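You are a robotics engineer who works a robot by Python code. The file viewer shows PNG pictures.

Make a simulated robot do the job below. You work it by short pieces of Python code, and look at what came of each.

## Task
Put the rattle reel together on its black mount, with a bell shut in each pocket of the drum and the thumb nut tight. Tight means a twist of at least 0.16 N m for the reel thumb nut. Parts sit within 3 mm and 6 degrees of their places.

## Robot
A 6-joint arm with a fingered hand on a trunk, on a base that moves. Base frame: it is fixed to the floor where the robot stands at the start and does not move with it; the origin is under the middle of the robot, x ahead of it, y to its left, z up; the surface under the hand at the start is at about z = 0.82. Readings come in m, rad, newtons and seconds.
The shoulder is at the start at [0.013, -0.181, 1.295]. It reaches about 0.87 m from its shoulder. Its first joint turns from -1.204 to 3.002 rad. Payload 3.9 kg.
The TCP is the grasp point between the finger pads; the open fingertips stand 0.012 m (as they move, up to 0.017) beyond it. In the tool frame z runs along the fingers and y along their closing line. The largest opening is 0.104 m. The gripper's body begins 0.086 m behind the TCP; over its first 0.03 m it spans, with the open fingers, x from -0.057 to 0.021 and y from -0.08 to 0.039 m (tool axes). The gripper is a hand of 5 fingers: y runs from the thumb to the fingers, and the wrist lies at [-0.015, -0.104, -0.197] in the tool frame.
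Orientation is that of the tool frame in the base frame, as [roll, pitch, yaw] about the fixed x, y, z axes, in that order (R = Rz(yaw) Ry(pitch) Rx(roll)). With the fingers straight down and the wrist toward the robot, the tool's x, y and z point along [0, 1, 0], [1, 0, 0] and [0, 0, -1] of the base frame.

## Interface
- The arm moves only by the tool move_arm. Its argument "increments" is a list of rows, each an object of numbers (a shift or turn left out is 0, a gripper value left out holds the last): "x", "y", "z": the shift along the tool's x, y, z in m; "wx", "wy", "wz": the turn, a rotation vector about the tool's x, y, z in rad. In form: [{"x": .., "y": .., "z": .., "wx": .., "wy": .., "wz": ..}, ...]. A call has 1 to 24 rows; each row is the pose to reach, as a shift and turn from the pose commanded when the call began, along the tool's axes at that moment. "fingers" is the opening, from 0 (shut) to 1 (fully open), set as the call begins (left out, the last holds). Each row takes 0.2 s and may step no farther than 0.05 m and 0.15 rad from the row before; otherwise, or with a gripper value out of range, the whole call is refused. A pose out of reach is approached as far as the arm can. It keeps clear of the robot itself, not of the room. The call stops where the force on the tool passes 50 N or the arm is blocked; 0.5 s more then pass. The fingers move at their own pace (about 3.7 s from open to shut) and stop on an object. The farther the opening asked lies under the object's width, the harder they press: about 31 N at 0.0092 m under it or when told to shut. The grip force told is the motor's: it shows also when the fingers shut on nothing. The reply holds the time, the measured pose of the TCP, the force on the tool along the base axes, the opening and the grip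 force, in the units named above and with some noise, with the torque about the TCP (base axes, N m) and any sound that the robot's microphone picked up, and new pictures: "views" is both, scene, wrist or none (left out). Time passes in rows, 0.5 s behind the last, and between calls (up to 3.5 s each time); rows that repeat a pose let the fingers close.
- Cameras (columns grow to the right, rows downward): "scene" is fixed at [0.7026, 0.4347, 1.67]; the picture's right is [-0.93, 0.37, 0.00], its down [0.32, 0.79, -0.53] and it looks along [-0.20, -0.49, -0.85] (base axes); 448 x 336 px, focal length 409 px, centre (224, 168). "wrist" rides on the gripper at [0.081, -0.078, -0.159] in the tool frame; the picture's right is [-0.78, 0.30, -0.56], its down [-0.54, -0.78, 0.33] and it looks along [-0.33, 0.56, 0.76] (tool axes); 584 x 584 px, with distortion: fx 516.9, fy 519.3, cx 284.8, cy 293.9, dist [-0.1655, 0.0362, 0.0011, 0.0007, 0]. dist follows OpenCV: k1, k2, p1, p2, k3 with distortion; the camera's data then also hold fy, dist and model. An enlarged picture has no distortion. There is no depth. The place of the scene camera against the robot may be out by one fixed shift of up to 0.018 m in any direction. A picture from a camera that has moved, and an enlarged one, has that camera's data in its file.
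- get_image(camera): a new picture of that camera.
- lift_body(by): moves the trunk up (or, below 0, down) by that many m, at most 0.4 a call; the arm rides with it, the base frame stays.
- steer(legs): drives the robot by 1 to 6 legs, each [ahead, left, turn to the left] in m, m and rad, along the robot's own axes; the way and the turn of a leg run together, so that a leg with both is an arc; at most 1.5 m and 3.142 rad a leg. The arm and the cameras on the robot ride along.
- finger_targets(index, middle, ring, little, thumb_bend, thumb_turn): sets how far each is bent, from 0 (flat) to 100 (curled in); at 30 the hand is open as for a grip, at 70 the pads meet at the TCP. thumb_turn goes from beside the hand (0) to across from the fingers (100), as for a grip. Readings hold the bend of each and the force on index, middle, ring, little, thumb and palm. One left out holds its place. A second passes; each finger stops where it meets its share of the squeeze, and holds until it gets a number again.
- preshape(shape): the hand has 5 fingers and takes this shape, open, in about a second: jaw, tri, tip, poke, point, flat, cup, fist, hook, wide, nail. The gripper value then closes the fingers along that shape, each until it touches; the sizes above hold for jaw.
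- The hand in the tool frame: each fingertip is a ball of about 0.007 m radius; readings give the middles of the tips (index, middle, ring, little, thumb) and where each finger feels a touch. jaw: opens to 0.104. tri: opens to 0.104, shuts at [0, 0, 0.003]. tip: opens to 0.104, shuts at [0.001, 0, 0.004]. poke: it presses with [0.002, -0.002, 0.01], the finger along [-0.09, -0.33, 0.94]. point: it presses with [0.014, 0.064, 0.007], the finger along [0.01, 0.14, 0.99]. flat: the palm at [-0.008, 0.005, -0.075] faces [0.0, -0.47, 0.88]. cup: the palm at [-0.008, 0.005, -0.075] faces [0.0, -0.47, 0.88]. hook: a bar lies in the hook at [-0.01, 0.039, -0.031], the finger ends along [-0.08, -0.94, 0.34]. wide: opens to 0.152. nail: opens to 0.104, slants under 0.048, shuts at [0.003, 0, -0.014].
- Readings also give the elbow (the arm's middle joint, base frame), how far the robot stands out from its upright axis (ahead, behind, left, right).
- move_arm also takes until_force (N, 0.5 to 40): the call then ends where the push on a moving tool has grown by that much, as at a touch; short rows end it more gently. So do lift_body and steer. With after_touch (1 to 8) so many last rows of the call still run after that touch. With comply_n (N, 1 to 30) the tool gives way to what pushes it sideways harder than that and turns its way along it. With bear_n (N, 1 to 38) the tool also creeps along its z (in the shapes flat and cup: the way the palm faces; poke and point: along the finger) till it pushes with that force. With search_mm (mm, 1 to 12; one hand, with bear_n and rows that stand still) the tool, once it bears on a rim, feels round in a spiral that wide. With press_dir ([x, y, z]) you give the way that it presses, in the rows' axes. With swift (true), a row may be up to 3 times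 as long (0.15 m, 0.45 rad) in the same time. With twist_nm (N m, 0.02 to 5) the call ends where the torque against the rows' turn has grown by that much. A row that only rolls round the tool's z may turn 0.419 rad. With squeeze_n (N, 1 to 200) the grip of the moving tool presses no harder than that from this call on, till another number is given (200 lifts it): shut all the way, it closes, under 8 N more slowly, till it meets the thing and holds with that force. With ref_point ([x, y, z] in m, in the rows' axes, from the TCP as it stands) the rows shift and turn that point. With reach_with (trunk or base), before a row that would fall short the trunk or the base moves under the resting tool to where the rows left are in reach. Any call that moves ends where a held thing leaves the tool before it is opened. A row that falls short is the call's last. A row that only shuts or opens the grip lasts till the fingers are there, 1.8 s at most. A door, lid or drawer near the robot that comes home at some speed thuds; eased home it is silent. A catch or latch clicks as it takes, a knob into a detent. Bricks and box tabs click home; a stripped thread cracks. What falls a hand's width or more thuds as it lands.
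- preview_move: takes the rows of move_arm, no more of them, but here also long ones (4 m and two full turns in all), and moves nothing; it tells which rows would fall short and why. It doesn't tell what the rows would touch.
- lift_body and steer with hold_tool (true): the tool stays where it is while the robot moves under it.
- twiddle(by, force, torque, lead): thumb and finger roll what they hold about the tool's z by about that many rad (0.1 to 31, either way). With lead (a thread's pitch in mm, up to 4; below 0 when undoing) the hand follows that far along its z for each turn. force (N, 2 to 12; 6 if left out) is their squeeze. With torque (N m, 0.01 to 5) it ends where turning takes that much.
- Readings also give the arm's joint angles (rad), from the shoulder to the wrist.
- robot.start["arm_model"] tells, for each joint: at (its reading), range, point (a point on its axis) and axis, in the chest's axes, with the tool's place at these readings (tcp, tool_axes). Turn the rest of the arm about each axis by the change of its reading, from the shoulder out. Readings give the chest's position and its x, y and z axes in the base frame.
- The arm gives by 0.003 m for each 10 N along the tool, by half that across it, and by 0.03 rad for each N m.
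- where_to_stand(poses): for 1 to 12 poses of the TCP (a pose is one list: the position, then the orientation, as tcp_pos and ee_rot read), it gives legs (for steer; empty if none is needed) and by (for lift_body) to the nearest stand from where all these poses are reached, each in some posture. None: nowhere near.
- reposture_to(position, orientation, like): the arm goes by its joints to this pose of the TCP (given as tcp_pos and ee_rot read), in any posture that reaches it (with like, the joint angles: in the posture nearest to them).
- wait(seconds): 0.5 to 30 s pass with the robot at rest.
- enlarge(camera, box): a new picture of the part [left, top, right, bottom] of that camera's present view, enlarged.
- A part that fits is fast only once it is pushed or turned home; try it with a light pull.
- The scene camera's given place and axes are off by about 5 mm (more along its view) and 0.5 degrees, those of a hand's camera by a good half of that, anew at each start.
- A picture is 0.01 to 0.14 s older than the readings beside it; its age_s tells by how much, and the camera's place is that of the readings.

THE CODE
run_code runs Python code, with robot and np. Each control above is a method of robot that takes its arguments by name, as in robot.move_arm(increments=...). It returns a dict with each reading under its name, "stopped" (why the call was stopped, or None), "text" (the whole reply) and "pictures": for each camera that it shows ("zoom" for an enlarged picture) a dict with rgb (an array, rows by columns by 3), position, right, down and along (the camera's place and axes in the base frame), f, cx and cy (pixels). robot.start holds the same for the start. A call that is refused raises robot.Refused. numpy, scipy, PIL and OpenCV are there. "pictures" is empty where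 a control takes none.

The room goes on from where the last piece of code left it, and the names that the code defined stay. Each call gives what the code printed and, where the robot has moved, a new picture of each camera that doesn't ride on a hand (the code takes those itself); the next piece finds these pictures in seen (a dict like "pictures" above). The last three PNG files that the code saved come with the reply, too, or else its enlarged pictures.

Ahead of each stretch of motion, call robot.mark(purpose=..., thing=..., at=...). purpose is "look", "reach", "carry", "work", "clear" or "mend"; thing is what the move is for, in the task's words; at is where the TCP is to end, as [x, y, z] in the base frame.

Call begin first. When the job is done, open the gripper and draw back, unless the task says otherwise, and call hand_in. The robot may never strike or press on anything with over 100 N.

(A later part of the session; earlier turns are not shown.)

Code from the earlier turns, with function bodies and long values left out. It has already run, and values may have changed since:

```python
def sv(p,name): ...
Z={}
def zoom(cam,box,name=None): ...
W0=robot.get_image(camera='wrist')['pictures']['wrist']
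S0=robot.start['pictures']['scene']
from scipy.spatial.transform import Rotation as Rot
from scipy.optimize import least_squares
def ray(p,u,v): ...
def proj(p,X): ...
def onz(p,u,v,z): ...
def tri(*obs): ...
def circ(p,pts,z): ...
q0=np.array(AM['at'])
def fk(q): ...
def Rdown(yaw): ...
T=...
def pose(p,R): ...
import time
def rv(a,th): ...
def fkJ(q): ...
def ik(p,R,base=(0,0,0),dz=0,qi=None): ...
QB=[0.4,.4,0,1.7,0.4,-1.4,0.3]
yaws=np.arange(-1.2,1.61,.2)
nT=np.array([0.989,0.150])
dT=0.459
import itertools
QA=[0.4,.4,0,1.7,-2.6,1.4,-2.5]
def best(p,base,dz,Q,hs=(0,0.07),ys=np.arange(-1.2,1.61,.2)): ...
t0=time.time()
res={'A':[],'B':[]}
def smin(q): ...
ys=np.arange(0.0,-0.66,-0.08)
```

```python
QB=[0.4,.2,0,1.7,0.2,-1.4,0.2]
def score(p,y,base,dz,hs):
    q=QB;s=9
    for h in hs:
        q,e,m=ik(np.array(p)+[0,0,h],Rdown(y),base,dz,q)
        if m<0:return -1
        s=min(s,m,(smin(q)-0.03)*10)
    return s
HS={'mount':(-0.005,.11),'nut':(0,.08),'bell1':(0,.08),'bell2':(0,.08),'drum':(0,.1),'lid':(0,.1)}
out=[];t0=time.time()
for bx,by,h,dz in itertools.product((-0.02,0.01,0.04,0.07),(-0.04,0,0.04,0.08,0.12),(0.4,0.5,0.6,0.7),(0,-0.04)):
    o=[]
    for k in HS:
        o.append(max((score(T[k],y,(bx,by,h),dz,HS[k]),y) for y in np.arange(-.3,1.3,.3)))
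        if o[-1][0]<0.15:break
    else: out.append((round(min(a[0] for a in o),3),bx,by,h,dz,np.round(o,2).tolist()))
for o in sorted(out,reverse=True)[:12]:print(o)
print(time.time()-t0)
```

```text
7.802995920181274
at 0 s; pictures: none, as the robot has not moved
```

```python
out=[];t0=time.time()
for bx,by,h,dz in itertools.product((-0.02,0.01,0.04,0.07),(0,0.05,0.1,0.15,0.2),(0.3,0.4,0.5,0.6,0.7),(0,-0.04)):
    o=[]
    for k in ('mount','nut','lid','drum','bell1'):
        o.append(max((score(T[k],y,(bx,by,h),dz,HS[k]),y) for y in np.arange(-.3,1.0,.3)))
        if o[-1][0]<0.15:break
    else: out.append((round(min(a[0] for a in o),3),bx,by,h,dz,np.round(o,2).tolist()))
for o in sorted(out,reverse=True)[:12]:print(o)
def table(base,dz):
    print(base,dz);print('       ',' '.join('%5.1f'%y for y in yaws))
    for k in HS: print('%7s'%k,' '.join('%5.2f'%m if m>0 else '   . ' for m in [score(T[k],y,base,dz,HS[k]) for y in yaws]))
table((0.04,0.1,0.25),0);table((0.04,0.1,0.55),0);table((0.04,0.05,0.3),0);table((0.04,0.05,0.6),0)
```

```text
(np.float64(0.271), 0.04, 0.05, 0.6, 0, [[0.31, 0.9], [0.29, -0.3], [0.33, -0.3], [0.43, -0.3], [0.27, -0.3]])
(np.float64(0.237), 0.07, 0.1, 0.5, 0, [[0.24, 0.9], [0.31, -0.3], [0.33, -0.3], [0.45, -0.3], [0.35, -0.3]])
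(np.float64(0.192), 0.01, 0, 0.7, -0.04, [[0.29, 0.9], [0.24, -0.3], [0.19, -0.3], [0.32, -0.3], [0.29, -0.3]])
(np.float64(0.179), 0.04, 0.1, 0.5, -0.04, [[0.18, 0.6], [0.2, -0.3], [0.36, -0.3], [0.38, -0.3], [0.2, -0.3]])
(np.float64(0.177), 0.04, 0, 0.6, 0, [[0.18, 0.9], [0.41, -0.3], [0.52, -0.3], [0.51, 0.0], [0.34, -0.3]])
(np.float64(0.175), 0.04, 0.05, 0.6, -0.04, [[0.21, 0.9], [0.27, -0.3], [0.18, -0.3], [0.33, -0.3], [0.39, -0.3]])
(np.float64(0.168), 0.04, 0, 0.6, -0.04, [[0.17, 0.9], [0.39, -0.3], [0.41, -0.3], [0.4, 0.0], [0.45, -0.3]])
(np.float64(0.166), 0.01, 0, 0.6, -0.04, [[0.24, 0.9], [0.3, -0.3], [0.52, -0.3], [0.5, 0.3], [0.17, -0.3]])
(np.float64(0.165), 0.04, 0, 0.7, 0, [[0.32, 0.9], [0.24, -0.3], [0.17, -0.3], [0.38, -0.3], [0.41, -0.3]])
(np.float64(0.156), 0.04, 0.05, 0.5, -0.04, [[0.16, 0.9], [0.35, -0.3], [0.52, -0.3], [0.46, 0.3], [0.31, -0.3]])
(0.04, 0.1, 0.25) 0
         -1.2  -1.0  -0.8  -0.6  -0.4  -0.2  -0.0   0.2   0.4   0.6   0.8   1.0   1.2   1.4   1.6
  mount    .     .     .     .     .     .     .     .     .     .     .   0.02  0.08  0.13  0.09
    nut    .     .     .     .     .     .     .     .     .     .     .     .     .     .     . 
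  bell1    .     .     .     .     .     .     .     .     .     .     .     .     .     .     . 
  bell2  0.31  0.39  0.48  0.58  0.56  0.50  0.44  0.41  0.38  0.37  0.36  0.30  0.15    .     . 
   drum  0.31  0.38  0.44  0.47  0.50  0.55  0.58  0.59  0.59  0.57  0.53  0.45  0.26    .     . 
    lid    .   0.25  0.41  0.51  0.58  0.59  0.54  0.44  0.31  0.10    .     .     .     .     . 
(0.04, 0.1, 0.55) 0
         -1.2  -1.0  -0.8  -0.6  -0.4  -0.2  -0.0   0.2   0.4   0.6   0.8   1.0   1.2   1.4   1.6
  mount    .   0.04  0.02  0.01  0.01  0.03  0.06  0.11  0.18  0.26  0.31  0.28  0.25  0.22  0.16
    nut    .     .     .   0.07  0.10  0.06    .     .     .     .     .     .     .     .     . 
  bell1    .     .     .     .   0.06  0.06    .     .     .     .     .     .     .     .     . 
  bell2    .     .     .     .     .     .     .     .     .     .     .     .     .     .     . 
   drum  0.09  0.16  0.24  0.33  0.44  0.40  0.31  0.23  0.17  0.15  0.17  0.22  0.27  0.30  0.20
    lid  0.29  0.37  0.46  0.43  0.36  0.27  0.19  0.14  0.13  0.15  0.17  0.03    .     .     . 
(0.04, 0.05, 0.3) 0
         -1.2  -1.0  -0.8  -0.6  -0.4  -0.2  -0.0   0.2   0.4   0.6   0.8   1.0   1.2   1.4   1.6
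  mount    .     .     .     .     .     .     .     .     .     .     .     .   0.02  0.08  0.12
    nut    .     .     .     .     .     .     .     .     .     .     .     .     .     .     . 
  bell1    .     .     .     .     .     .     .     .     .     .     .     .     .     .     . 
  bell2  0.24  0.32  0.41  0.50  0.55  0.48  0.42  0.38  0.35  0.35  0.36  0.37  0.34  0.23  0.07
   drum  0.28  0.35  0.39  0.42  0.45  0.49  0.54  0.57  0.57  0.56  0.52  0.47  0.39  0.21    . 
    lid  0.14  0.35  0.49  0.59  0.65  0.69  0.68  0.60  0.49  0.34  0.14    .     .     .     . 
(0.04, 0.05, 0.6) 0
         -1.2  -1.0  -0.8  -0.6  -0.4  -0.2  -0.0   0.2   0.4   0.6   0.8   1.0   1.2   1.4   1.6
  mount    .   0.03  0.01    .     .     .   0.02  0.06  0.12  0.19  0.27  0.31  0.27  0.23  0.17
    nut    .   0.04  0.20  0.28  0.30  0.27  0.20  0.09    .     .     .     .     .     .     . 
  bell1    .     .   0.02  0.18  0.26  0.27  0.22  0.11    .     .     .     .     .     .     . 
  bell2    .     .     .     .     .     .     .     .     .     .     .     .     .     .     . 
   drum  0.05  0.12  0.20  0.28  0.38  0.46  0.38  0.30  0.24  0.20  0.20  0.23  0.28  0.32  0.30
    lid  0.22  0.30  0.39  0.45  0.37  0.28  0.19  0.11  0.07  0.10  0.15  0.18  0.05    .     .
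at 0 s; pictures: none, as the robot has not moved
```

```python
def Rt(yaw,tilt=0): return Rdown(yaw)@rv([0,1,0],tilt)
print(Rt(-1.42,0.2))
def sc2(p,R,base,dz,hs=(0,.08),Q=None):
    q=QB if Q is None else Q;s=9
    for h in hs:
        q,e,m=ik(np.array(p)+[0,0,h],R,base,dz,q)
        if m<0:return -1
        s=min(s,m,(smin(q)-0.03)*10)
    return s
yy=np.arange(-1.6,1.9,.2)
fm=lambda L:' '.join('%5.2f'%m if m>0 else '   . ' for m in L)
for base,dz in (((0.11,0.02,0.2),0),((0.11,0.02,0.2),-0.06),((0.11,0.02,0.3),-0.03),((0.10,0.08,0.25),-0.03)):
    print(base,dz);print('            ',' '.join('%5.1f'%y for y in yy))
    for k,t in (('bell1',0),('bell1',.2),('bell1',-.5),('bell2',0),('drum',0),('drum',.2),('drum',-.5),('lid',0),('nut',0)):
        print('%7s %4.1f'%(k,t),fm([sc2(T[k],Rt(y,t),base,dz) for y in yy]))
qe=ik([.611,-.263,1.0],Rdown(-.4),(0.11,0.02,0.25),0,QB)[0];print(qe)
for s in np.linspace(0,1,7): print(fkJ(q0+(qe-q0)*s)[0]+[0,0,1.294])
```

```text
[[ 0.9689  0.1502  0.1964]
 [ 0.1472 -0.9887  0.0298]
 [ 0.1987  0.     -0.9801]]
(0.11, 0.02, 0.2) 0
              -1.6  -1.4  -1.2  -1.0  -0.8  -0.6  -0.4  -0.2  -0.0   0.2   0.4   0.6   0.8   1.0   1.2   1.4   1.6   1.8
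  bell1  0.0    .     .     .     .   0.11  0.28  0.38  0.44  0.44  0.36  0.22    .     .     .     .     .     .     . 
  bell1  0.2    .     .   0.12  0.32  0.43  0.51  0.54  0.48  0.35  0.14    .     .     .     .     .     .     .     . 
  bell1 -0.5    .     .     .     .     .     .     .     .   0.23  0.37  0.49  0.55  0.60  0.53  0.38  0.15    .     . 
  bell2  0.0  0.02  0.11  0.19  0.27  0.34  0.41  0.49  0.48  0.43  0.39  0.36  0.36  0.37  0.41  0.45  0.42  0.25  0.09
   drum  0.0  0.09  0.15  0.14  0.14  0.15  0.16  0.19  0.24  0.29  0.36  0.42  0.48  0.44  0.39  0.32  0.24  0.15  0.06
   drum  0.2  0.12  0.12  0.12  0.14  0.16  0.21  0.27  0.34  0.41  0.48  0.51  0.47  0.41  0.34  0.25  0.16  0.08    . 
   drum -0.5    .     .     .   0.04  0.14  0.11  0.10  0.09  0.09  0.10  0.13  0.19  0.27  0.36  0.46  0.54  0.50  0.42
    lid  0.0  0.22  0.29  0.36  0.39  0.42  0.44  0.48  0.53  0.58  0.63  0.64  0.61  0.56  0.49  0.33  0.09    .     . 
    nut  0.0    .     .     .   0.23  0.38  0.49  0.56  0.58  0.52  0.42  0.28  0.05    .     .     .     .     .     . 
(0.11, 0.02, 0.2) -0.06
              -1.6  -1.4  -1.2  -1.0  -0.8  -0.6  -0.4  -0.2  -0.0   0.2   0.4   0.6   0.8   1.0   1.2   1.4   1.6   1.8
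  bell1  0.0    .     .     .   0.22  0.39  0.49  0.53  0.57  0.61  0.57  0.45  0.29  0.04    .     .     .     .     . 
  bell1  0.2    .   0.20  0.41  0.48  0.51  0.55  0.60  0.64  0.56  0.40  0.19    .     .     .     .     .     .     . 
  bell1 -0.5    .     .     .     .     .     .     .   0.30  0.44  0.47  0.51  0.56  0.62  0.68  0.58  0.41  0.15    . 
  bell2  0.0    .     .   0.04  0.11  0.17  0.23  0.31  0.29  0.22  0.16  0.12  0.12  0.17  0.24  0.32  0.38  0.20  0.03
   drum  0.0    .   0.07  0.13  0.12  0.13  0.15  0.18  0.22  0.28  0.35  0.34  0.32  0.29  0.25  0.20  0.12  0.04    . 
   drum  0.2  0.11  0.10  0.10  0.12  0.15  0.19  0.25  0.33  0.39  0.37  0.36  0.33  0.28  0.22  0.14  0.05    .     . 
   drum -0.5    .     .     .   0.07  0.12  0.10  0.08  0.06  0.06  0.07  0.11  0.17  0.26  0.36  0.43  0.41  0.38  0.32
    lid  0.0  0.09  0.16  0.24  0.31  0.36  0.41  0.44  0.46  0.47  0.48  0.48  0.47  0.43  0.37  0.29  0.20  0.11    . 
    nut  0.0    .   0.04  0.30  0.46  0.54  0.58  0.61  0.64  0.65  0.59  0.47  0.31  0.09    .     .     .     .     . 
(0.11, 0.02, 0.3) -0.03
              -1.6  -1.4  -1.2  -1.0  -0.8  -0.6  -0.4  -0.2  -0.0   0.2   0.4   0.6   0.8   1.0   1.2   1.4   1.6   1.8
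  bell1  0.0    .     .   0.05  0.30  0.45  0.56  0.64  0.68  0.67  0.59  0.48  0.34  0.13    .     .     .     .     . 
  bell1  0.2    .   0.28  0.46  0.58  0.62  0.66  0.71  0.68  0.57  0.43  0.24    .     .     .     .     .     .     . 
  bell1 -0.5    .     .     .     .     .     .   0.09  0.35  0.51  0.57  0.62  0.68  0.74  0.67  0.56  0.41  0.19    . 
  bell2  0.0    .     .   0.03  0.11  0.20  0.31  0.20  0.07    .     .     .     .     .     .   0.05  0.19  0.29  0.25
   drum  0.0    .   0.06  0.15  0.24  0.25  0.27  0.31  0.36  0.43  0.43  0.43  0.43  0.42  0.39  0.33  0.25  0.15  0.04
   drum  0.2  0.09  0.19  0.22  0.24  0.28  0.33  0.40  0.46  0.47  0.48  0.49  0.47  0.43  0.35  0.25  0.14  0.03    . 
   drum -0.5    .     .     .   0.06  0.16  0.20  0.19  0.18  0.18  0.20  0.25  0.32  0.41  0.50  0.50  0.52  0.56  0.50
    lid  0.0  0.08  0.15  0.22  0.30  0.36  0.42  0.47  0.51  0.55  0.59  0.61  0.61  0.58  0.51  0.41  0.30  0.17    . 
    nut  0.0    .   0.14  0.35  0.48  0.54  0.59  0.65  0.69  0.66  0.57  0.46  0.33  0.14    .     .     .     .     . 
(0.1, 0.08, 0.25) -0.03
              -1.6  -1.4  -1.2  -1.0  -0.8  -0.6  -0.4  -0.2  -0.0   0.2   0.4   0.6   0.8   1.0   1.2   1.4   1.6   1.8
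  bell1  0.0    .     .     .   0.05  0.26  0.38  0.45  0.47  0.43  0.33  0.17    .     .     .     .     .     .     . 
  bell1  0.2    .   0.04  0.28  0.43  0.52  0.57  0.54  0.44  0.30  0.07    .     .     .     .     .     .     .     . 
  bell1 -0.5    .     .     .     .     .     .     .   0.19  0.38  0.52  0.63  0.69  0.60  0.48  0.32  0.05    .     . 
  bell2  0.0    .   0.02  0.10  0.20  0.30  0.28  0.16    .     .     .     .     .     .   0.08  0.20  0.28  0.28  0.09
   drum  0.0  0.01  0.10  0.18  0.26  0.33  0.38  0.41  0.43  0.45  0.47  0.48  0.48  0.46  0.41  0.34  0.24  0.13  0.02
   drum  0.2  0.13  0.22  0.30  0.36  0.40  0.44  0.47  0.49  0.52  0.54  0.54  0.51  0.44  0.35  0.23  0.12  0.01    . 
   drum -0.5    .     .   0.04  0.12  0.21  0.28  0.27  0.27  0.29  0.33  0.39  0.46  0.55  0.55  0.56  0.60  0.60  0.51
    lid  0.0  0.16  0.23  0.30  0.36  0.42  0.48  0.53  0.58  0.62  0.65  0.66  0.64  0.53  0.40  0.24    .     .     . 
    nut  0.0    .     .   0.06  0.27  0.40  0.48  0.52  0.49  0.42  0.30  0.13    .     .     .     .     .     .     . 
[ 0.0861  0.6303  0.      2.1752  0.2005 -1.7325  0.8512]
[ 0.5   -0.182  1.116]
[ 0.5091 -0.065   1.2088]
[ 0.4609 -0.0595  1.3661]
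[ 0.4583 -0.2053  1.4562]
[ 0.5136 -0.3711  1.3762]
[ 0.5304 -0.4304  1.1792]
[ 0.4458 -0.3929  1.0061]
at 0 s; pictures: none, as the robot has not moved
```

```python
for uv in [(0,462),(105,500)]: P=onz(W0,*uv,0);print(P,P[:2]@nT)
for z in (.7,.75):P=onz(W0,35,432,z);print('handle',P,P[:2]@nT)
zoom('wrist',[0,330,254,584],'a');zoom('scene',[150,0,350,150],'b');
```

```text
[ 0.5104 -0.1711  0.    ] 0.4791132133346674
[ 0.5373 -0.4223  0.    ] 0.46803805521982456
handle [ 0.4889 -0.1515  0.7   ] 0.460797854122211
handle [ 0.4808 -0.1476  0.75  ] 0.45332839365698196
a (584, 584, 3) 1049.0 646.6 -71.7
b (336, 448, 3) 916.4 165.8 376.3
at 0 s; pictures: a.png, b.png
```

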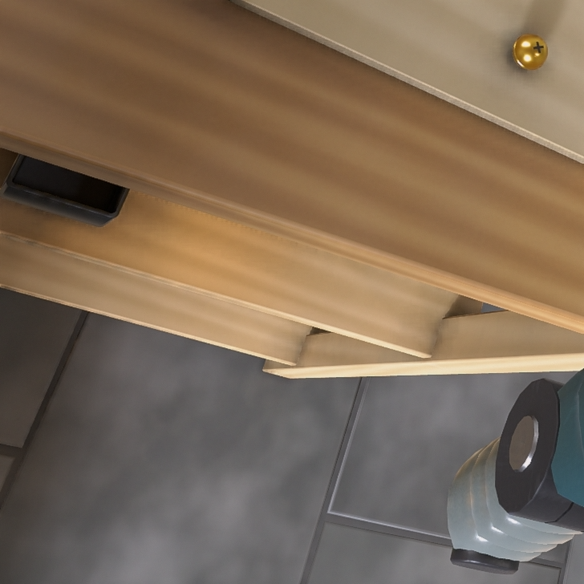

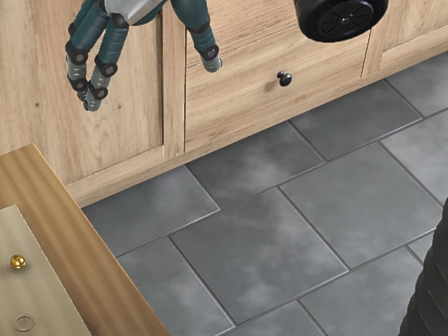

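```python
print(onz(S0,186,92,0),onz(S0,370,15,0))
ST=dict(robot.start)
def upd(r,show=True):
    ST.update({k:v for k,v in r.items() if k!='pictures'})
    if show: print(r['text'])
    return r
def cur(): return np.array(ST['tcp_pos']),Rot.from_euler('xyz',ST['ee_rot']).as_matrix()
def leg_to(x,y,h):
    x0,y0,h0=ST['robot x, y, heading'];th=h-h0
    d=rv([0,0,1],-h0)[:2,:2]@[x-x0,y-y0]
    V=np.eye(2) if abs(th)<1e-6 else np.array([[np.sin(th),np.cos(th)-1],[1-np.cos(th),np.sin(th)]])/th
    return [*map(float,np.linalg.solve(V,d)),float(th)]
def tcp_after(x,y,h):
    x0,y0,h0=ST['robot x, y, heading'];return (rv([0,0,1],h-h0)@(cur()[0]-[x0,y0,0])+[x,y,0]).tolist()
B1=(0.11,0.02,0.22)
robot.mark(purpose='reach',thing='bell',at=tcp_after(*B1))
r=upd(robot.steer(legs=[leg_to(*B1)]))
PIC={'W0':W0}
def snap(name):
    p=robot.get_image(camera='wrist')['pictures']['wrist'];PIC[name]=p;sv(p,name+'.png');return p
snap('W1');
```

```text
[ 0.3211 -1.0671  0.    ] [-0.9648 -1.2467  0.    ]
clock: 1.9
tcp_pos: [0.6138, -0.0615, 1.1083]
ee_rot: [-3.138, -0.002, 1.787]
contact_force: [0.4, 0.9, 1.2]
ft_torque: [0.02, -0.01, 0.0]
opening: 0.1038
grasp_force: 0.0
shape: jaw
bend: [30.0, 30.0, 30.0, 30.0, 30.0, 97.0]
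finger forces: [0.1, 0.1, 0.2, 0.1, 0.0, 0.0]
fingertips: [[0.0062, 0.0577, 0.0034], [-0.0114, 0.059, 0.0039], [-0.0283, 0.0594, 0.0003], [-0.0431, 0.057, -0.0193], [0.0003, -0.0587, 0.0021]]
joint angles: [0.628, 0.382, 0.0, 2.077, -2.719, 2.011, -2.941]
elbow: [0.3855, -0.2333, 1.0623]
trunk travel left (down, up): [-0.398, 0.059]
robot x, y, heading: [0.108, 0.0193, 0.217]
stands out: [0.551, 0.313, 0.285, 0.373]
chest position: [0.0862, 0.0104, 1.295]
chest axes: [[0.9762, 0.2165, -0.0124], [-0.2165, 0.9763, 0.0023], [0.0126, 0.0004, 0.9999]]
at 2 s; pictures: scene, W1.png
```

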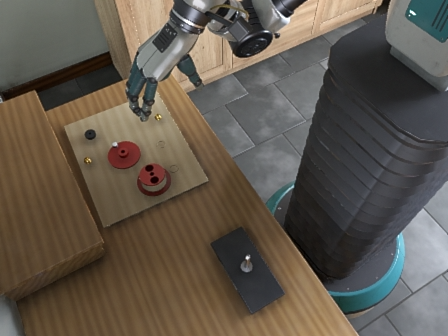

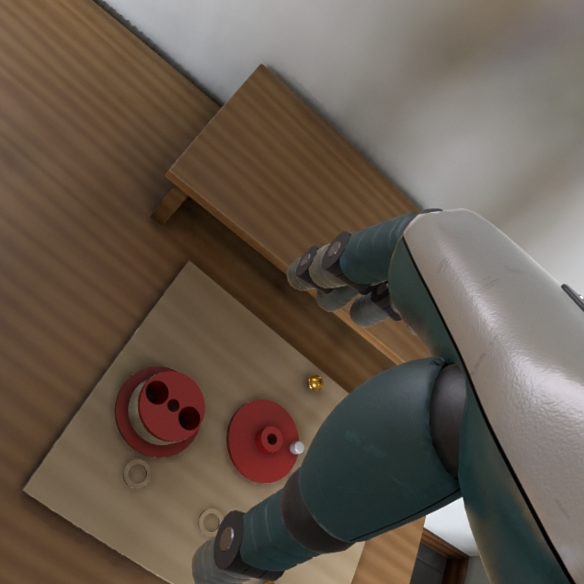

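```python
POSE={}
def zw(name,X,half=55):
    p=robot.get_image(camera='wrist')['pictures']['wrist'];u,v=proj(p,np.array(X))[0]
    u=float(np.clip(u,half,584-half));v=float(np.clip(v,half,584-half))
    POSE[name]=cur()
    return zoom('wrist',[int(u-half),int(v-half),int(u+half),int(v+half)],name)
def zs(name,X,half=38):
    u,v=proj(S0,np.array(X))[0];hv=half*.75
    u=float(np.clip(u,half,448-half));v=float(np.clip(v,hv,336-hv))
    POSE[name]=cur()
    return zoom('scene',[int(u-half),int(v-hv),int(u+half),int(v+hv)],name)
for n in ('w_drum','w_lid','w_bell','w_nut'): POSE[n]=(np.array(robot.start['tcp_pos']),Rot.from_euler('xyz',robot.start['ee_rot']).as_matrix())
zw('w1_drum',[.678,-.086,.85]);zw('w1_lid',[.755,-.19,.84],65);zw('w1_shelf',[.812,.07,.92],55);
```

```text
w1_drum (584, 584, 3) 2597.4 896.0 -290.0
w1_lid (584, 584, 3) 2256.8 282.4 -248.5
w1_shelf (584, 584, 3) 2542.2 939.7 1017.9
at 2 s; pictures: w1_drum.png, w1_lid.png, w1_shelf.png
```

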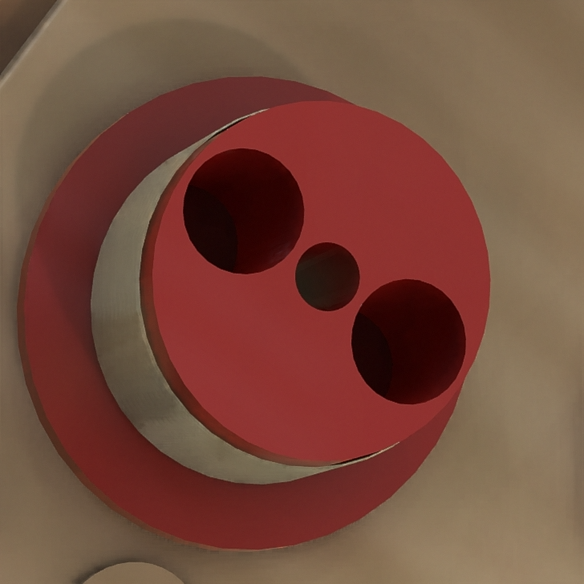

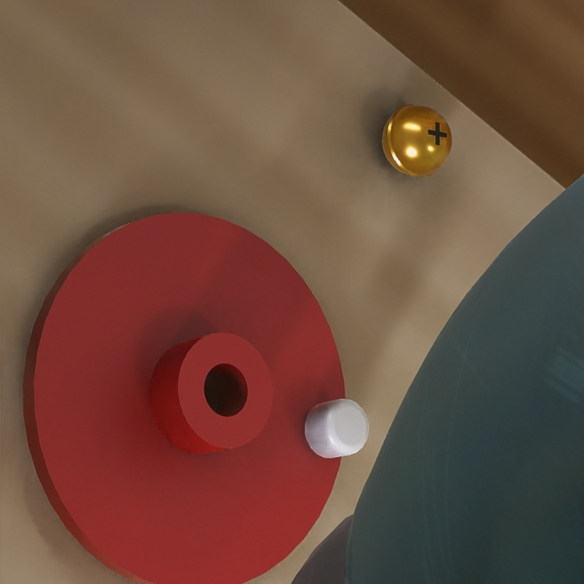

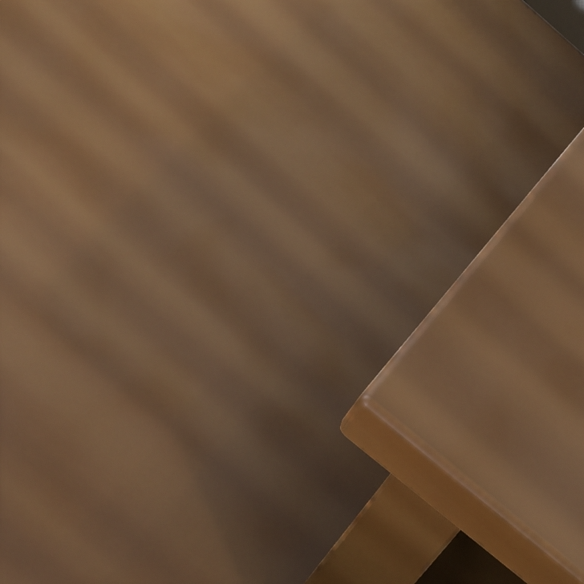

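```python
OBS={'drum':[('w_drum',302,186),('w1_drum',327,276.5),('s_drum',191,144)],
'pk1':[('w_drum',226,139),('w1_drum',243.5,211),('s_drum',206.5,180)],
'pk2':[('w_drum',375,232),('w1_drum',408.5,341.5),('s_drum',175.5,109)],
'hub':[('w_lid',197,289),('w1_lid',225.5,389.5),('s_lid',304,188.5)],
'bell1':[('w_lid',333,128),('w1_lid',417,140),('s_lid',92,243)],
'nut':[('w_nut',320,254.5),('s_nut',222.5,167.5)],
'bell2':[('w_bell',453,430)]}
for k,o in OBS.items():
    o=[(Z[n],u,v) for n,u,v in o if n[0]=='w']
    if len(o)>1: print(k,tri(*o))
print('shelf corner',tri((Z['w1_shelf'],363,398),(S0,103,246)))
for z in (.91,.92,.93): print(z,[ (onz(p,u,v,z)[:2]@nT).round(4) for p,u,v in ((W0,421,209),(W0,105,0),(Z['w1_shelf'],363,398),(Z['w1_shelf'],584,560))])
print(np.array([.811,-.2])@nT)
B=ST['robot x, y, heading']
pH=[.611,-.263,.99]
qe=ik(pH,Rdown(-.4),B,0,QB)[0];print(qe)
robot.mark(purpose='reach',thing='bell',at=pH)
try:
    r=upd(robot.reposture_to(position=pH,orientation=pose(pH,Rdown(-.4))[3:],like=qe.tolist()));snap('W2')
except robot.Refused as e: print('refused',e)
```

```text
drum (array([ 0.6781, -0.0859,  0.8615]), [0.0003, 0.0003])
pk1 (array([ 0.6772, -0.0683,  0.8616]), [0.0003, 0.0003])
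pk2 (array([ 0.6788, -0.1034,  0.8617]), [0.0003, 0.0003])
hub (array([ 0.7235, -0.1852,  0.8449]), [0.0002, 0.0002])
bell1 (array([ 0.8103, -0.2   ,  0.8356]), [0.0001, 0.0001])
shelf corner (array([0.8182, 0.0597, 0.8977]), [0.0069, 0.0069])
0.91 [np.float64(0.8162), np.float64(0.8196), np.float64(0.8137), np.float64(0.8164)]
0.92 [np.float64(0.8039), np.float64(0.8072), np.float64(0.8054), np.float64(0.8079)]
0.93 [np.float64(0.7915), np.float64(0.7948), np.float64(0.797), np.float64(0.7995)]
0.7720790000000001
[ 0.1446  0.4999  0.      2.1187  0.1068 -1.7263  0.7287]
clock: 9.6
tcp_pos: [0.6113, -0.2631, 0.9906]
ee_rot: [3.14, 0.002, 1.168]
contact_force: [0.6, 0.5, -0.2]
ft_torque: [0.0, -0.02, -0.01]
opening: 0.1039
grasp_force: 0.0
shape: jaw
bend: [30.0, 30.0, 30.0, 30.0, 30.0, 97.0]
finger forces: [0.1, 0.0, 0.0, 0.1, 0.0, 0.0]
fingertips: [[0.0062, 0.0577, 0.0034], [-0.0114, 0.059, 0.0039], [-0.0283, 0.0594, 0.0003], [-0.0431, 0.057, -0.0193], [0.0003, -0.0587, 0.0021]]
joint angles: [0.143, 0.497, 0.0, 2.128, 0.099, -1.735, 0.728]
elbow: [0.259, -0.2948, 1.0114]
trunk travel left (down, up): [-0.398, 0.059]
robot x, y, heading: [0.1079, 0.0193, 0.217]
stands out: [0.492, 0.313, 0.285, 0.462]
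chest position: [0.0823, 0.0088, 1.2959]
chest axes: [[0.9763, 0.2163, -0.0108], [-0.2163, 0.9763, 0.003], [0.0112, -0.0006, 0.9999]]
at 10 s; pictures: scene, W2.png
```

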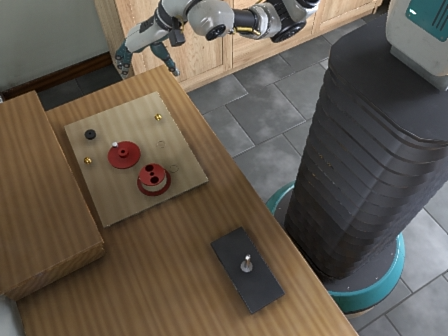

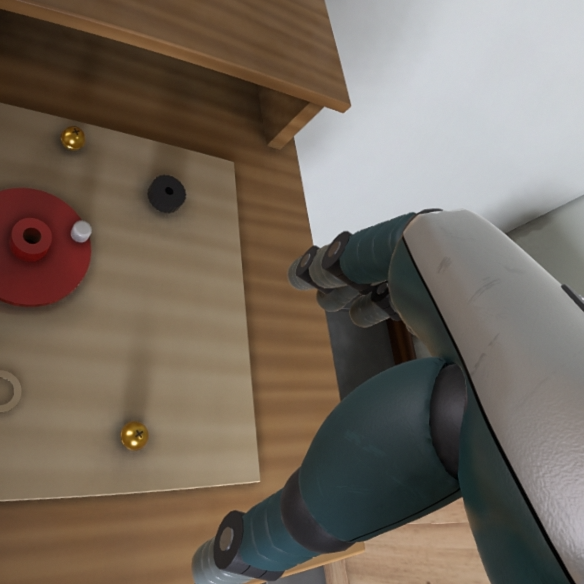

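```python
zw('w2_bell2',[.611,-.263,.837],50);zw('w2_nut',[.80,-.235,.84],80);zw('w2_lid',[.7235,-.185,.84],55);
print('shelf',tri((W0,421,209),(PIC['W2'],350,105)))
```

```text
w2_bell2 (584, 584, 3) 2773.2 1098.4 -511.5
w2_nut (584, 584, 3) 1705.2 852.2 744.2
w2_lid (584, 584, 3) 2415.2 1417.2 549.9
shelf (array([ 0.8736, -0.3915,  0.9167]), [0.0018, 0.0018])
at 10 s; pictures: w2_bell2.png, w2_nut.png, w2_lid.png
```

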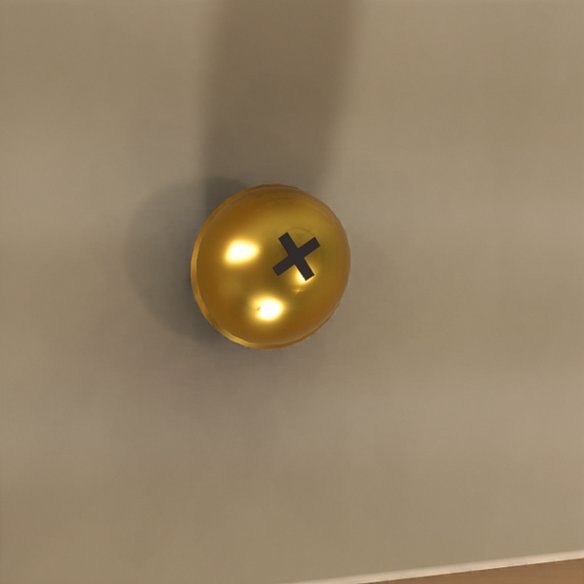

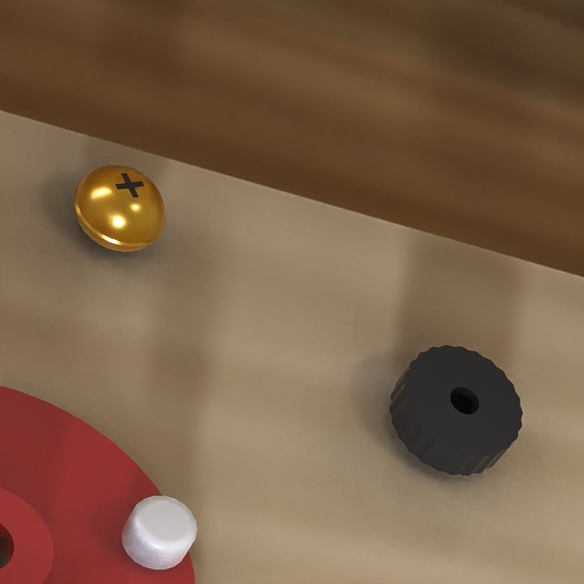

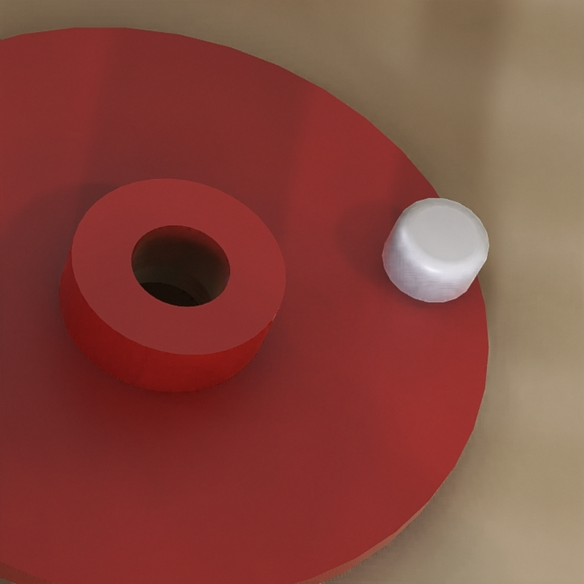

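```python
OBS['bell2'].append(('w2_bell2',271,266.5));OBS['bell1'].append(('w2_nut',120,208));OBS['nut'].append(('w2_nut',464,400.5));OBS['hub'].append(('w2_lid',180.5,265.5))
def corr(name,x,p=None,ps=None):
    p=dict(Z[name] if p is None else p)
    if name[0]=='w':
        Rr=(POSE[name] if ps is None else ps)[1];dR=Rot.from_rotvec(Rr@x[3:6]).as_matrix();dt=Rr@x[:3]
    else: dR=Rot.from_rotvec(x[9:12]).as_matrix();dt=x[6:9]
    p['position']=np.array(p['position'])+dt
    for k in ('right','down','along'):p[k]=dR@np.array(p[k])
    return p
KNOWN=[]  # (name,u,v,X,sigma)
def BA():
    global CAL,PTS
    keys=list(OBS);X0=[tri(*[(Z[n],u,v) for n,u,v in OBS[k]])[0] for k in keys]
    def f(x):
        r=[x[:3]/.003,x[3:6]/.005,x[6:9]/.012,x[9:12]/.009]
        for i,k in enumerate(keys):
            X=x[12+3*i:15+3*i]
            for n,u,v in OBS[k]:
                o,d=ray(corr(n,x),u,v);r.append(np.cross(X-o,d)/.0005)
        for n,u,v,X,s in KNOWN:
            o,d=ray(corr(n,x),u,v);r.append(np.cross(X-o,d)/s)
        return np.concatenate(r)
    s=least_squares(f,np.r_[np.zeros(12),np.ravel(X0)],x_scale=1e-3);C=np.sqrt(np.diag(np.linalg.inv(s.jac.T@s.jac)))
    CAL=s.x[:12];PTS={k:s.x[12+3*i:15+3*i] for i,k in enumerate(keys)}
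    print('cal',CAL,'cost',s.cost,'maxres',np.abs(s.fun[12:]).max())
    for i,k in enumerate(keys):print(k,PTS[k],C[12+3*i:15+3*i])
BA()
def rows_for(way,step=0.03,rstep=0.11,start=None):
    p0,R0=CMD if start is None else start;rows=[];pa,Ra=p0,R0
    for w in way:
        p,R=np.array(w[0],float),w[1];st=w[2] if len(w)>2 else step
        rvv=Rot.from_matrix(Ra.T@R).as_rotvec()
        n=max(1,int(np.ceil(max(np.linalg.norm(p-pa)/st,np.linalg.norm(rvv)/rstep)-1e-6)))
        for i in range(1,n+1):
            pi=pa+(p-pa)*i/n;Ri=Ra@Rot.from_rotvec(rvv*i/n).as_matrix()
            d=R0.T@(pi-p0);wv=Rot.from_matrix(R0.T@Ri).as_rotvec()
            rows.append(dict(zip(('x','y','z','wx','wy','wz'),map(float,[*d,*wv]))))
        pa,Ra=p,R
    return rows
def brief(r):
    skip=('elbow','trunk travel','stands out','chest','robot x')
    print('\n'.join(l for l in r['text'].split('\n') if not l.startswith(skip)))
def go(way,step=0.03,hold=0,**kw):
    global CMD
    rows=rows_for(way,step);rows+=[rows[-1]]*hold
    r=upd(robot.move_arm(increments=rows,**kw),False);brief(r)
    if r['stopped'] or any(k in kw for k in ('bear_n','comply_n')): CMD=cur()
    else: CMD=(np.array(way[-1][0],float),way[-1][1])
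    print('err mm',(cur()[0]-way[-1][0])*1000,'rot',Rot.from_matrix(cur()[1]@way[-1][1].T).as_rotvec())
    return r
CMD=(np.array(pH),Rdown(-.4))
b2=PTS['bell2']
robot.mark(purpose='reach',thing='bell',at=[b2[0],b2[1],.885])
r=upd(robot.preshape(shape='tip'),False);brief(r)
go([([b2[0],b2[1],.885],Rdown(-.4))],step=0.01,fingers=0.3)
snap('W3');zs('s3_hand',cur()[0]+[0,0,.04],60);zw('w3_bell2',b2+[0,0,.02],90);
```

```text
cal [-0.0006  0.0038 -0.     -0.0029  0.0016 -0.0101  0.0067 -0.0014 -0.0009 -0.     -0.0049 -0.0017] cost 3.90939140319643 maxres 0.4110179044918283
drum [ 0.6837 -0.0831  0.8615] [0.0018 0.0017 0.0035]
pk1 [ 0.6828 -0.0655  0.8612] [0.0018 0.0017 0.0035]
pk2 [ 0.6846 -0.1007  0.8615] [0.0018 0.0018 0.0035]
hub [ 0.7301 -0.1821  0.8449] [0.0018 0.0019 0.0035]
bell1 [ 0.8175 -0.196   0.8356] [0.0021 0.0021 0.0037]
nut [ 0.7937 -0.2698  0.8416] [0.0022 0.0023 0.0038]
bell2 [ 0.618  -0.2608  0.837 ] [0.0016 0.0017 0.0038]
clock: 10.5
tcp_pos: [0.6113, -0.2632, 0.9907]
ee_rot: [3.14, 0.002, 1.168]
contact_force: [-0.1, 0.1, 0.1]
ft_torque: [-0.04, -0.02, 0.0]
opening: 0.0988
grasp_force: 0.0
shape: tip
bend: [31.0, 90.0, 93.0, 92.0, 33.0, 97.0]
finger forces: [0.0, 0.1, 0.1, 0.0, 0.1, 0.0]
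fingertips: [[0.0, 0.0577, 0.003], [-0.0092, -0.004, -0.0431], [-0.0246, -0.0074, -0.0524], [-0.0365, -0.009, -0.0566], [0.0003, -0.0587, 0.0021]]
joint angles: [0.143, 0.497, 0.0, 2.128, 0.099, -1.735, 0.728]
clock: 13.1
tcp_pos: [0.6182, -0.2599, 0.885]
ee_rot: [3.14, 0.002, 1.168]
contact_force: [-0.4, -1.1, 0.6]
ft_torque: [-0.03, 0.03, 0.03]
opening: 0.0306
grasp_force: 0.1
shape: tip
bend: [57.0, 93.0, 95.0, 96.0, 57.0, 100.0]
finger forces: [0.0, 0.0, 0.0, 0.0, 0.0, 0.0]
fingertips: [[-0.0002, 0.0228, 0.0041], [-0.0096, -0.0042, -0.047], [-0.0251, -0.0065, -0.055], [-0.0369, -0.0081, -0.0618], [0.0006, -0.0242, 0.0025]]
joint angles: [0.031, 0.367, 0.0, 1.908, -0.038, -1.415, 0.703]
joints allow a turn about the tool's z of: [1.396, -2.269]
err mm [0.2206 0.8623 0.    ] rot [-0.0025 -0.0007 -0.0028]
s3_hand (336, 448, 3) 1527.3 504.0 444.3
w3_bell2 (584, 584, 3) 1620.6 428.9 -59.8
at 13 s; pictures: scene, W3.png, s3_hand.png, w3_bell2.png
```

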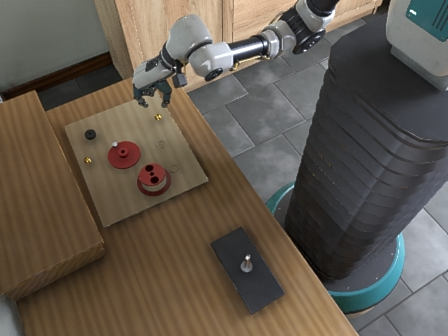

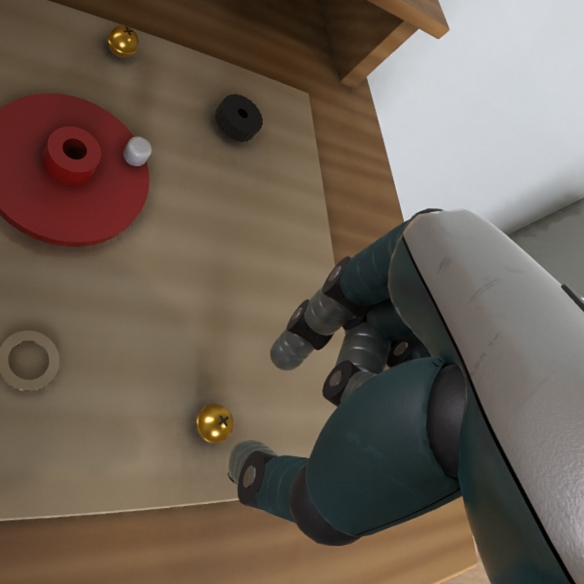

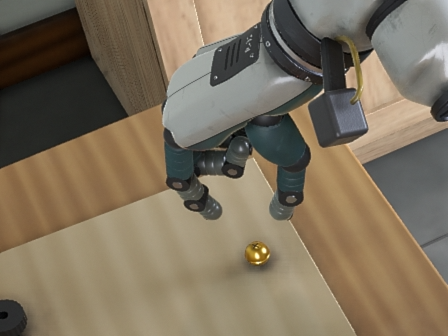

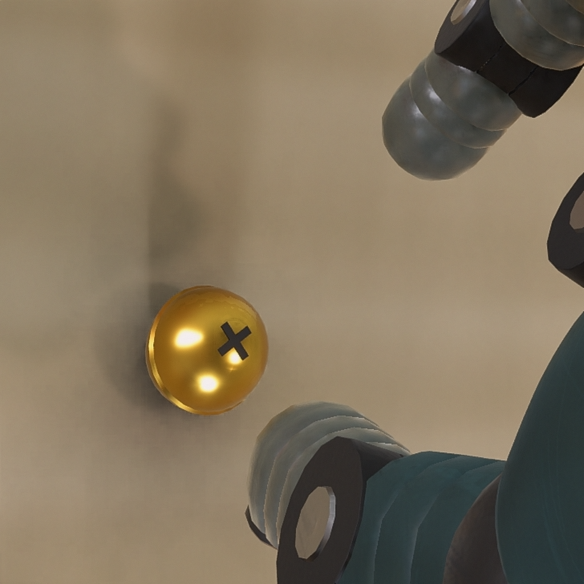

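```python
p,R=cur();ft=np.array(ST['fingertips'])
print(proj(Z['w3_bell2'],p+R@ft[0]),proj(corr('w3_bell2',CAL),p+R@ft[0]),proj(corr('w3_bell2',CAL),PTS['bell2']))
print(proj(corr('s3_hand',CAL),p+ft[[0,4]]@R.T))
KNOWN.append(('w3_bell2',436,126,p+R@ft[0],.0004))
OBS['bell2'].append(('w3_bell2',207.5,350.5))
zw('w3_lid',[.76,-.19,.84],85);zw('w3_nut',PTS['nut'],50);zs('s3_tips',p,30);
```

```text
[[447.2953  91.2381]] [[438.2583 127.0769]] [[216.2285 342.6492]]
[[214.5682 211.3313]
 [283.843  211.5292]]
w3_lid (584, 584, 3) 1524.4 873.2 902.1
w3_nut (584, 584, 3) 2785.2 516.5 1338.8
s3_tips (336, 448, 3) 3054.6 769.1 634.7
at 13 s; pictures: w3_lid.png, w3_nut.png, s3_tips.png
```

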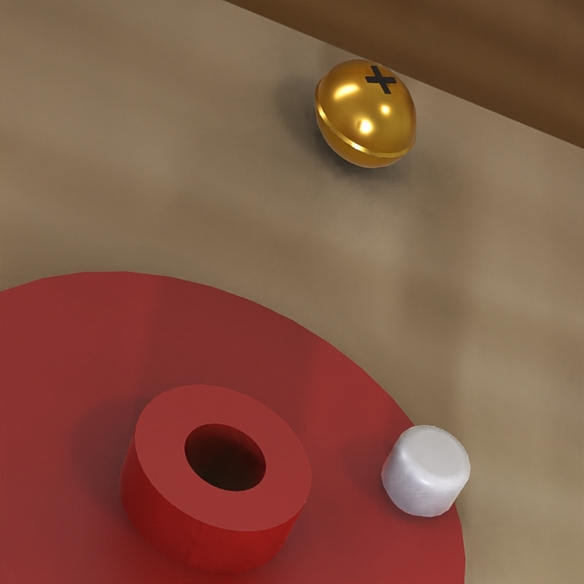

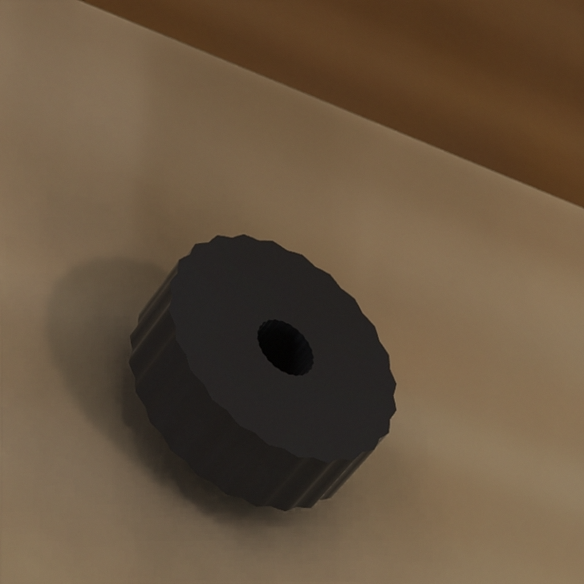

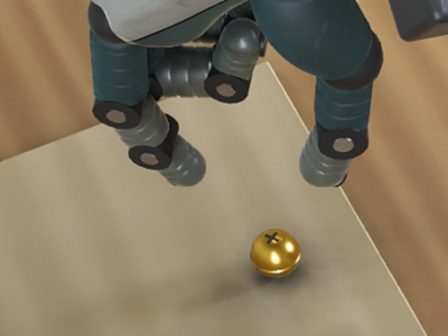

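```python
KNOWN.append(('s3_tips',186,167,p+R@ft[0],.0005))
OBS['bell2'].append(('s3_tips',275.5,253));OBS['bell1'].append(('w3_lid',366,113));OBS['hub'].append(('w3_lid',225,457));OBS['nut'].append(('w3_nut',285.5,347))
BA()
z=corr('w3_bell2',CAL);X=PTS['bell2']
for uv in [(207,286),(207,415),(146,350),(269,350)]:
    o,d=ray(z,*uv);print(np.linalg.norm(np.cross(X-o,d)))
print('board corner',tri((corr('w2_lid',CAL,PIC['W2']),234,161),(corr('w3_lid',CAL,PIC['W3']),309,93),(corr('s',CAL,S0),64.5,126)))
print('shelf',tri((corr('w2_lid',CAL,PIC['W2']),350,105),(corr('w3_lid',CAL,PIC['W3']),449,29),(corr('s',CAL,S0),36,91)))
for nm,uv in (('pip',(180,184)),('mcp',(165,118))):
    o,d=ray(corr('s3_hand',CAL),*uv);ol=R.T@(o-p);dl=R.T@d;print(nm,ol+dl*(0.012-ol[0])/dl[0])
```

```text
cal [-0.0017  0.0044  0.0001  0.      0.0042 -0.0104  0.0075 -0.0027 -0.0003  0.0019 -0.0039 -0.0029] cost 10.225193258941681 maxres 1.1887572218937104
drum [ 0.6831 -0.0831  0.8607] [0.0008 0.0009 0.0017]
pk1 [ 0.6822 -0.0656  0.8604] [0.0009 0.0009 0.0018]
pk2 [ 0.684  -0.1007  0.8607] [0.0008 0.0009 0.0017]
hub [ 0.7295 -0.1819  0.844 ] [0.0007 0.0009 0.0015]
bell1 [ 0.8167 -0.1957  0.8347] [0.0009 0.001  0.0017]
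nut [ 0.793  -0.2697  0.8405] [0.0009 0.0011 0.0016]
bell2 [ 0.6175 -0.261   0.8349] [0.0005 0.0009 0.0015]
0.008290077755466453
0.009215799503510258
0.008704228560732202
0.008375717895879053
board corner (array([ 0.8502, -0.3288,  0.8291]), [0.0013, 0.0007, 0.0006])
shelf (array([ 0.882 , -0.3929,  0.9103]), [0.0016, 0.0008, 0.0012])
pip [ 0.012   0.0362 -0.0361]
mcp [ 0.012   0.0345 -0.0963]
at 13 s; pictures: none, as the robot has not moved
```

```python
CMD=cur();b2=PTS['bell2'];g=[b2[0],b2[1],.8402]
robot.mark(purpose='reach',thing='bell',at=g)
go([(g,Rdown(-.4))],step=0.008,until_force=4)
r=upd(robot.move_arm(increments=[{}]*2,fingers=0,squeeze_n=8),False);brief(r)
snap('W4');zw('w4_bell2',b2,60);zs('s4',b2,30);
```

```text
clock: 15.2
tcp_pos: [0.6181, -0.2608, 0.8414]
ee_rot: [3.14, 0.002, 1.168]
contact_force: [1.2, 0.1, 0.9]
ft_torque: [0.02, -0.01, 0.01]
opening: 0.0306
grasp_force: 0.1
shape: tip
bend: [57.0, 93.0, 95.0, 96.0, 57.0, 100.0]
finger forces: [0.5, 0.1, 0.0, 0.1, 0.1, 0.0]
fingertips: [[-0.0002, 0.0228, 0.0041], [-0.0096, -0.0042, -0.047], [-0.0251, -0.0065, -0.055], [-0.0369, -0.0081, -0.0618], [0.0006, -0.0242, 0.0025]]
touch: [[0.0028, 0.0247, 0.0132], -, -, -, -]
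joint angles: [0.002, 0.325, 0.0, 1.796, -0.086, -1.274, 0.71]
joints allow a turn about the tool's z of: [1.571, -2.443]
err mm [0.5758 0.2117 1.2   ] rot [-0.0025 -0.0007 -0.0028]
clock: 17.2
tcp_pos: [0.6181, -0.2608, 0.8413]
ee_rot: [3.14, 0.002, 1.168]
contact_force: [-0.6, -0.5, -0.3]
mean force: [0.19, 0.01, 0.62]
ft_torque: [0.01, 0.0, 0.0]
opening: 0.0114
grasp_force: 8.1
shape: tip
bend: [67.0, 98.0, 100.0, 100.0, 64.0, 100.0]
finger forces: [7.2, 0.0, 0.0, 0.0, 6.9, 0.0]
fingertips: [[0.0011, 0.0108, 0.0039], [-0.0095, -0.0044, -0.0546], [-0.0239, -0.007, -0.0629], [-0.0362, -0.0069, -0.0678], [0.0001, -0.0152, 0.0034]]
touch: [[0.0004, 0.0061, 0.0042], -, -, -, [0.0009, -0.0103, 0.0028]]
joint angles: [0.002, 0.325, 0.0, 1.796, -0.086, -1.274, 0.71]
joints allow a turn about the tool's z of: [1.571, -2.443]
w4_bell2 (584, 584, 3) 2466.7 369.3 -186.1
s4 (336, 448, 3) 3054.6 746.7 545.1
at 17 s; pictures: scene, W4.png, w4_bell2.png, s4.png
```

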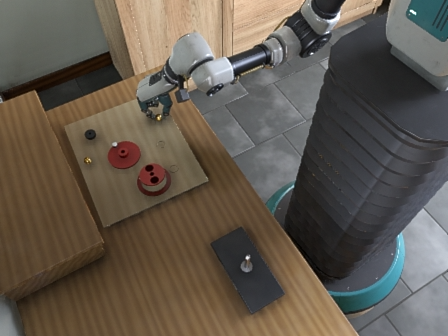

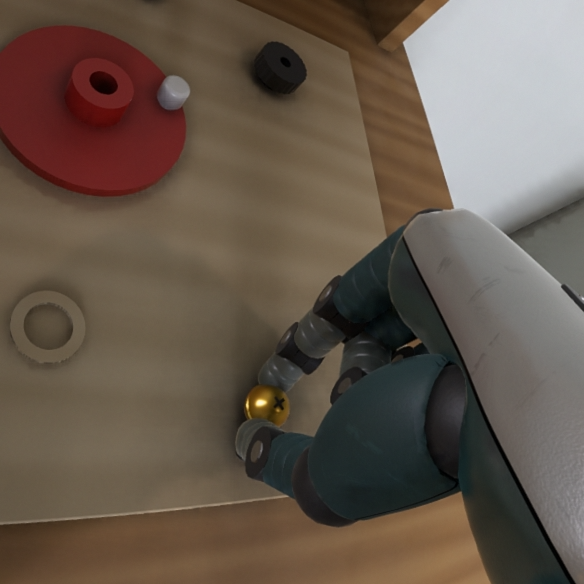

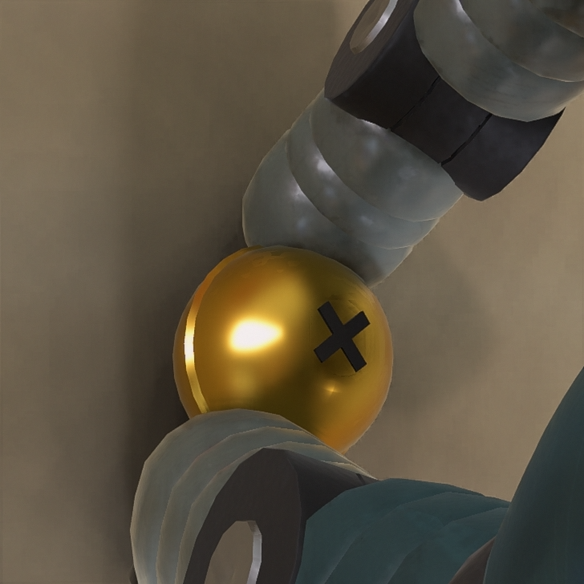

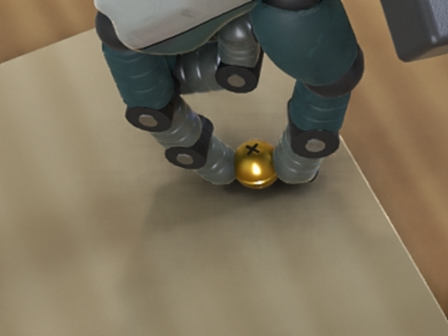

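```python
from scipy.spatial.transform import Slerp
def arc(p1,R1,h0,h1,n,start=None):
    p0,R0=CMD if start is None else start;p1=np.array(p1,float)
    c0=p0+[0,0,h0];c1=p1+[0,0,h1];w=Rot.from_matrix(R0.T@R1).as_rotvec();out=[]
    for i in range(1,n+1):
        t=i/n;t=0.5*t+0.5*(3*t*t-2*t**3);s=3*t*t-2*t**3
        out.append(((1-t)**3*p0+3*t*(1-t)**2*c0+3*t*t*(1-t)*c1+t**3*p1,R0@Rot.from_rotvec(w*s).as_matrix(),0.049))
    return out
p,R=cur()
X=tri((corr('w4_bell2',CAL),283,355),(corr('s4',CAL),256,164))[0];print(X,R.T@(X-p))
off=np.array([0.0005,-0.002,0]);Rg=Rdown(-.2)
tg=PTS['pk2']-Rg@off;tg[2]=.8755
CMD=cur();way=arc(tg,Rg,.08,.04,12);print(np.array([w[0] for w in way]))
print(robot.preview_move(increments=rows_for(way))['text'])
robot.mark(purpose='carry',thing='bell',at=tg.tolist())
go(way)
snap('W5');zw('w5',PTS['drum']*.5+PTS['pk2']*.5,100);zs('s5',PTS['drum'],30);
```

```text
[ 0.6167 -0.2617  0.8336] [-0.0014 -0.001   0.0077]
[[ 0.6186 -0.2596  0.853 ]
 [ 0.6208 -0.2544  0.8665]
 [ 0.6254 -0.2438  0.8799]
 [ 0.6324 -0.2271  0.8912]
 [ 0.6416 -0.2056  0.8992]
 [ 0.652  -0.1812  0.9034]
 [ 0.6624 -0.1568  0.9037]
 [ 0.6716 -0.1352  0.9007]
 [ 0.6786 -0.1186  0.8952]
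 [ 0.6832 -0.1079  0.8884]
 [ 0.6854 -0.1028  0.8814]
 [ 0.6859 -0.1016  0.8755]]
every row is in reach
fingertips at the last pose, as now bent (base frame): [[0.695, -0.103, 0.871], [0.679, -0.111, 0.93], [0.673, -0.125, 0.938], [0.671, -0.137, 0.943], [0.67, -0.099, 0.872]]
clock: 20.8
tcp_pos: [0.6842, -0.1034, 0.8747]
ee_rot: [-3.138, -0.006, 1.374]
contact_force: [-0.5, 0.6, -0.9]
ft_torque: [-0.02, -0.01, 0.03]
opening: 0.0113
grasp_force: 7.8
shape: tip
bend: [66.0, 100.0, 100.0, 100.0, 64.0, 100.0]
finger forces: [6.7, 0.0, 0.0, 0.1, 6.8, 0.0]
fingertips: [[0.0011, 0.0108, 0.0039], [-0.0085, -0.0032, -0.06], [-0.0246, -0.005, -0.0655], [-0.0364, -0.0063, -0.0698], [0.0001, -0.0152, 0.0034]]
touch: [[0.001, 0.0062, 0.0042], -, -, -, [0.0014, -0.0096, 0.0027]]
joint angles: [0.319, -0.077, 0.0, 1.592, -0.326, -1.306, 0.407]
joints allow a turn about the tool's z of: [2.094, -2.443]
err mm [-1.6897 -1.8409 -0.8   ] rot [0.0066 0.0023 0.0032]
w5 (584, 584, 3) 1455.2 456.5 11.9
s5 (336, 448, 3) 3054.6 791.5 119.5
at 21 s; pictures: scene, W5.png, w5.png, s5.png
```

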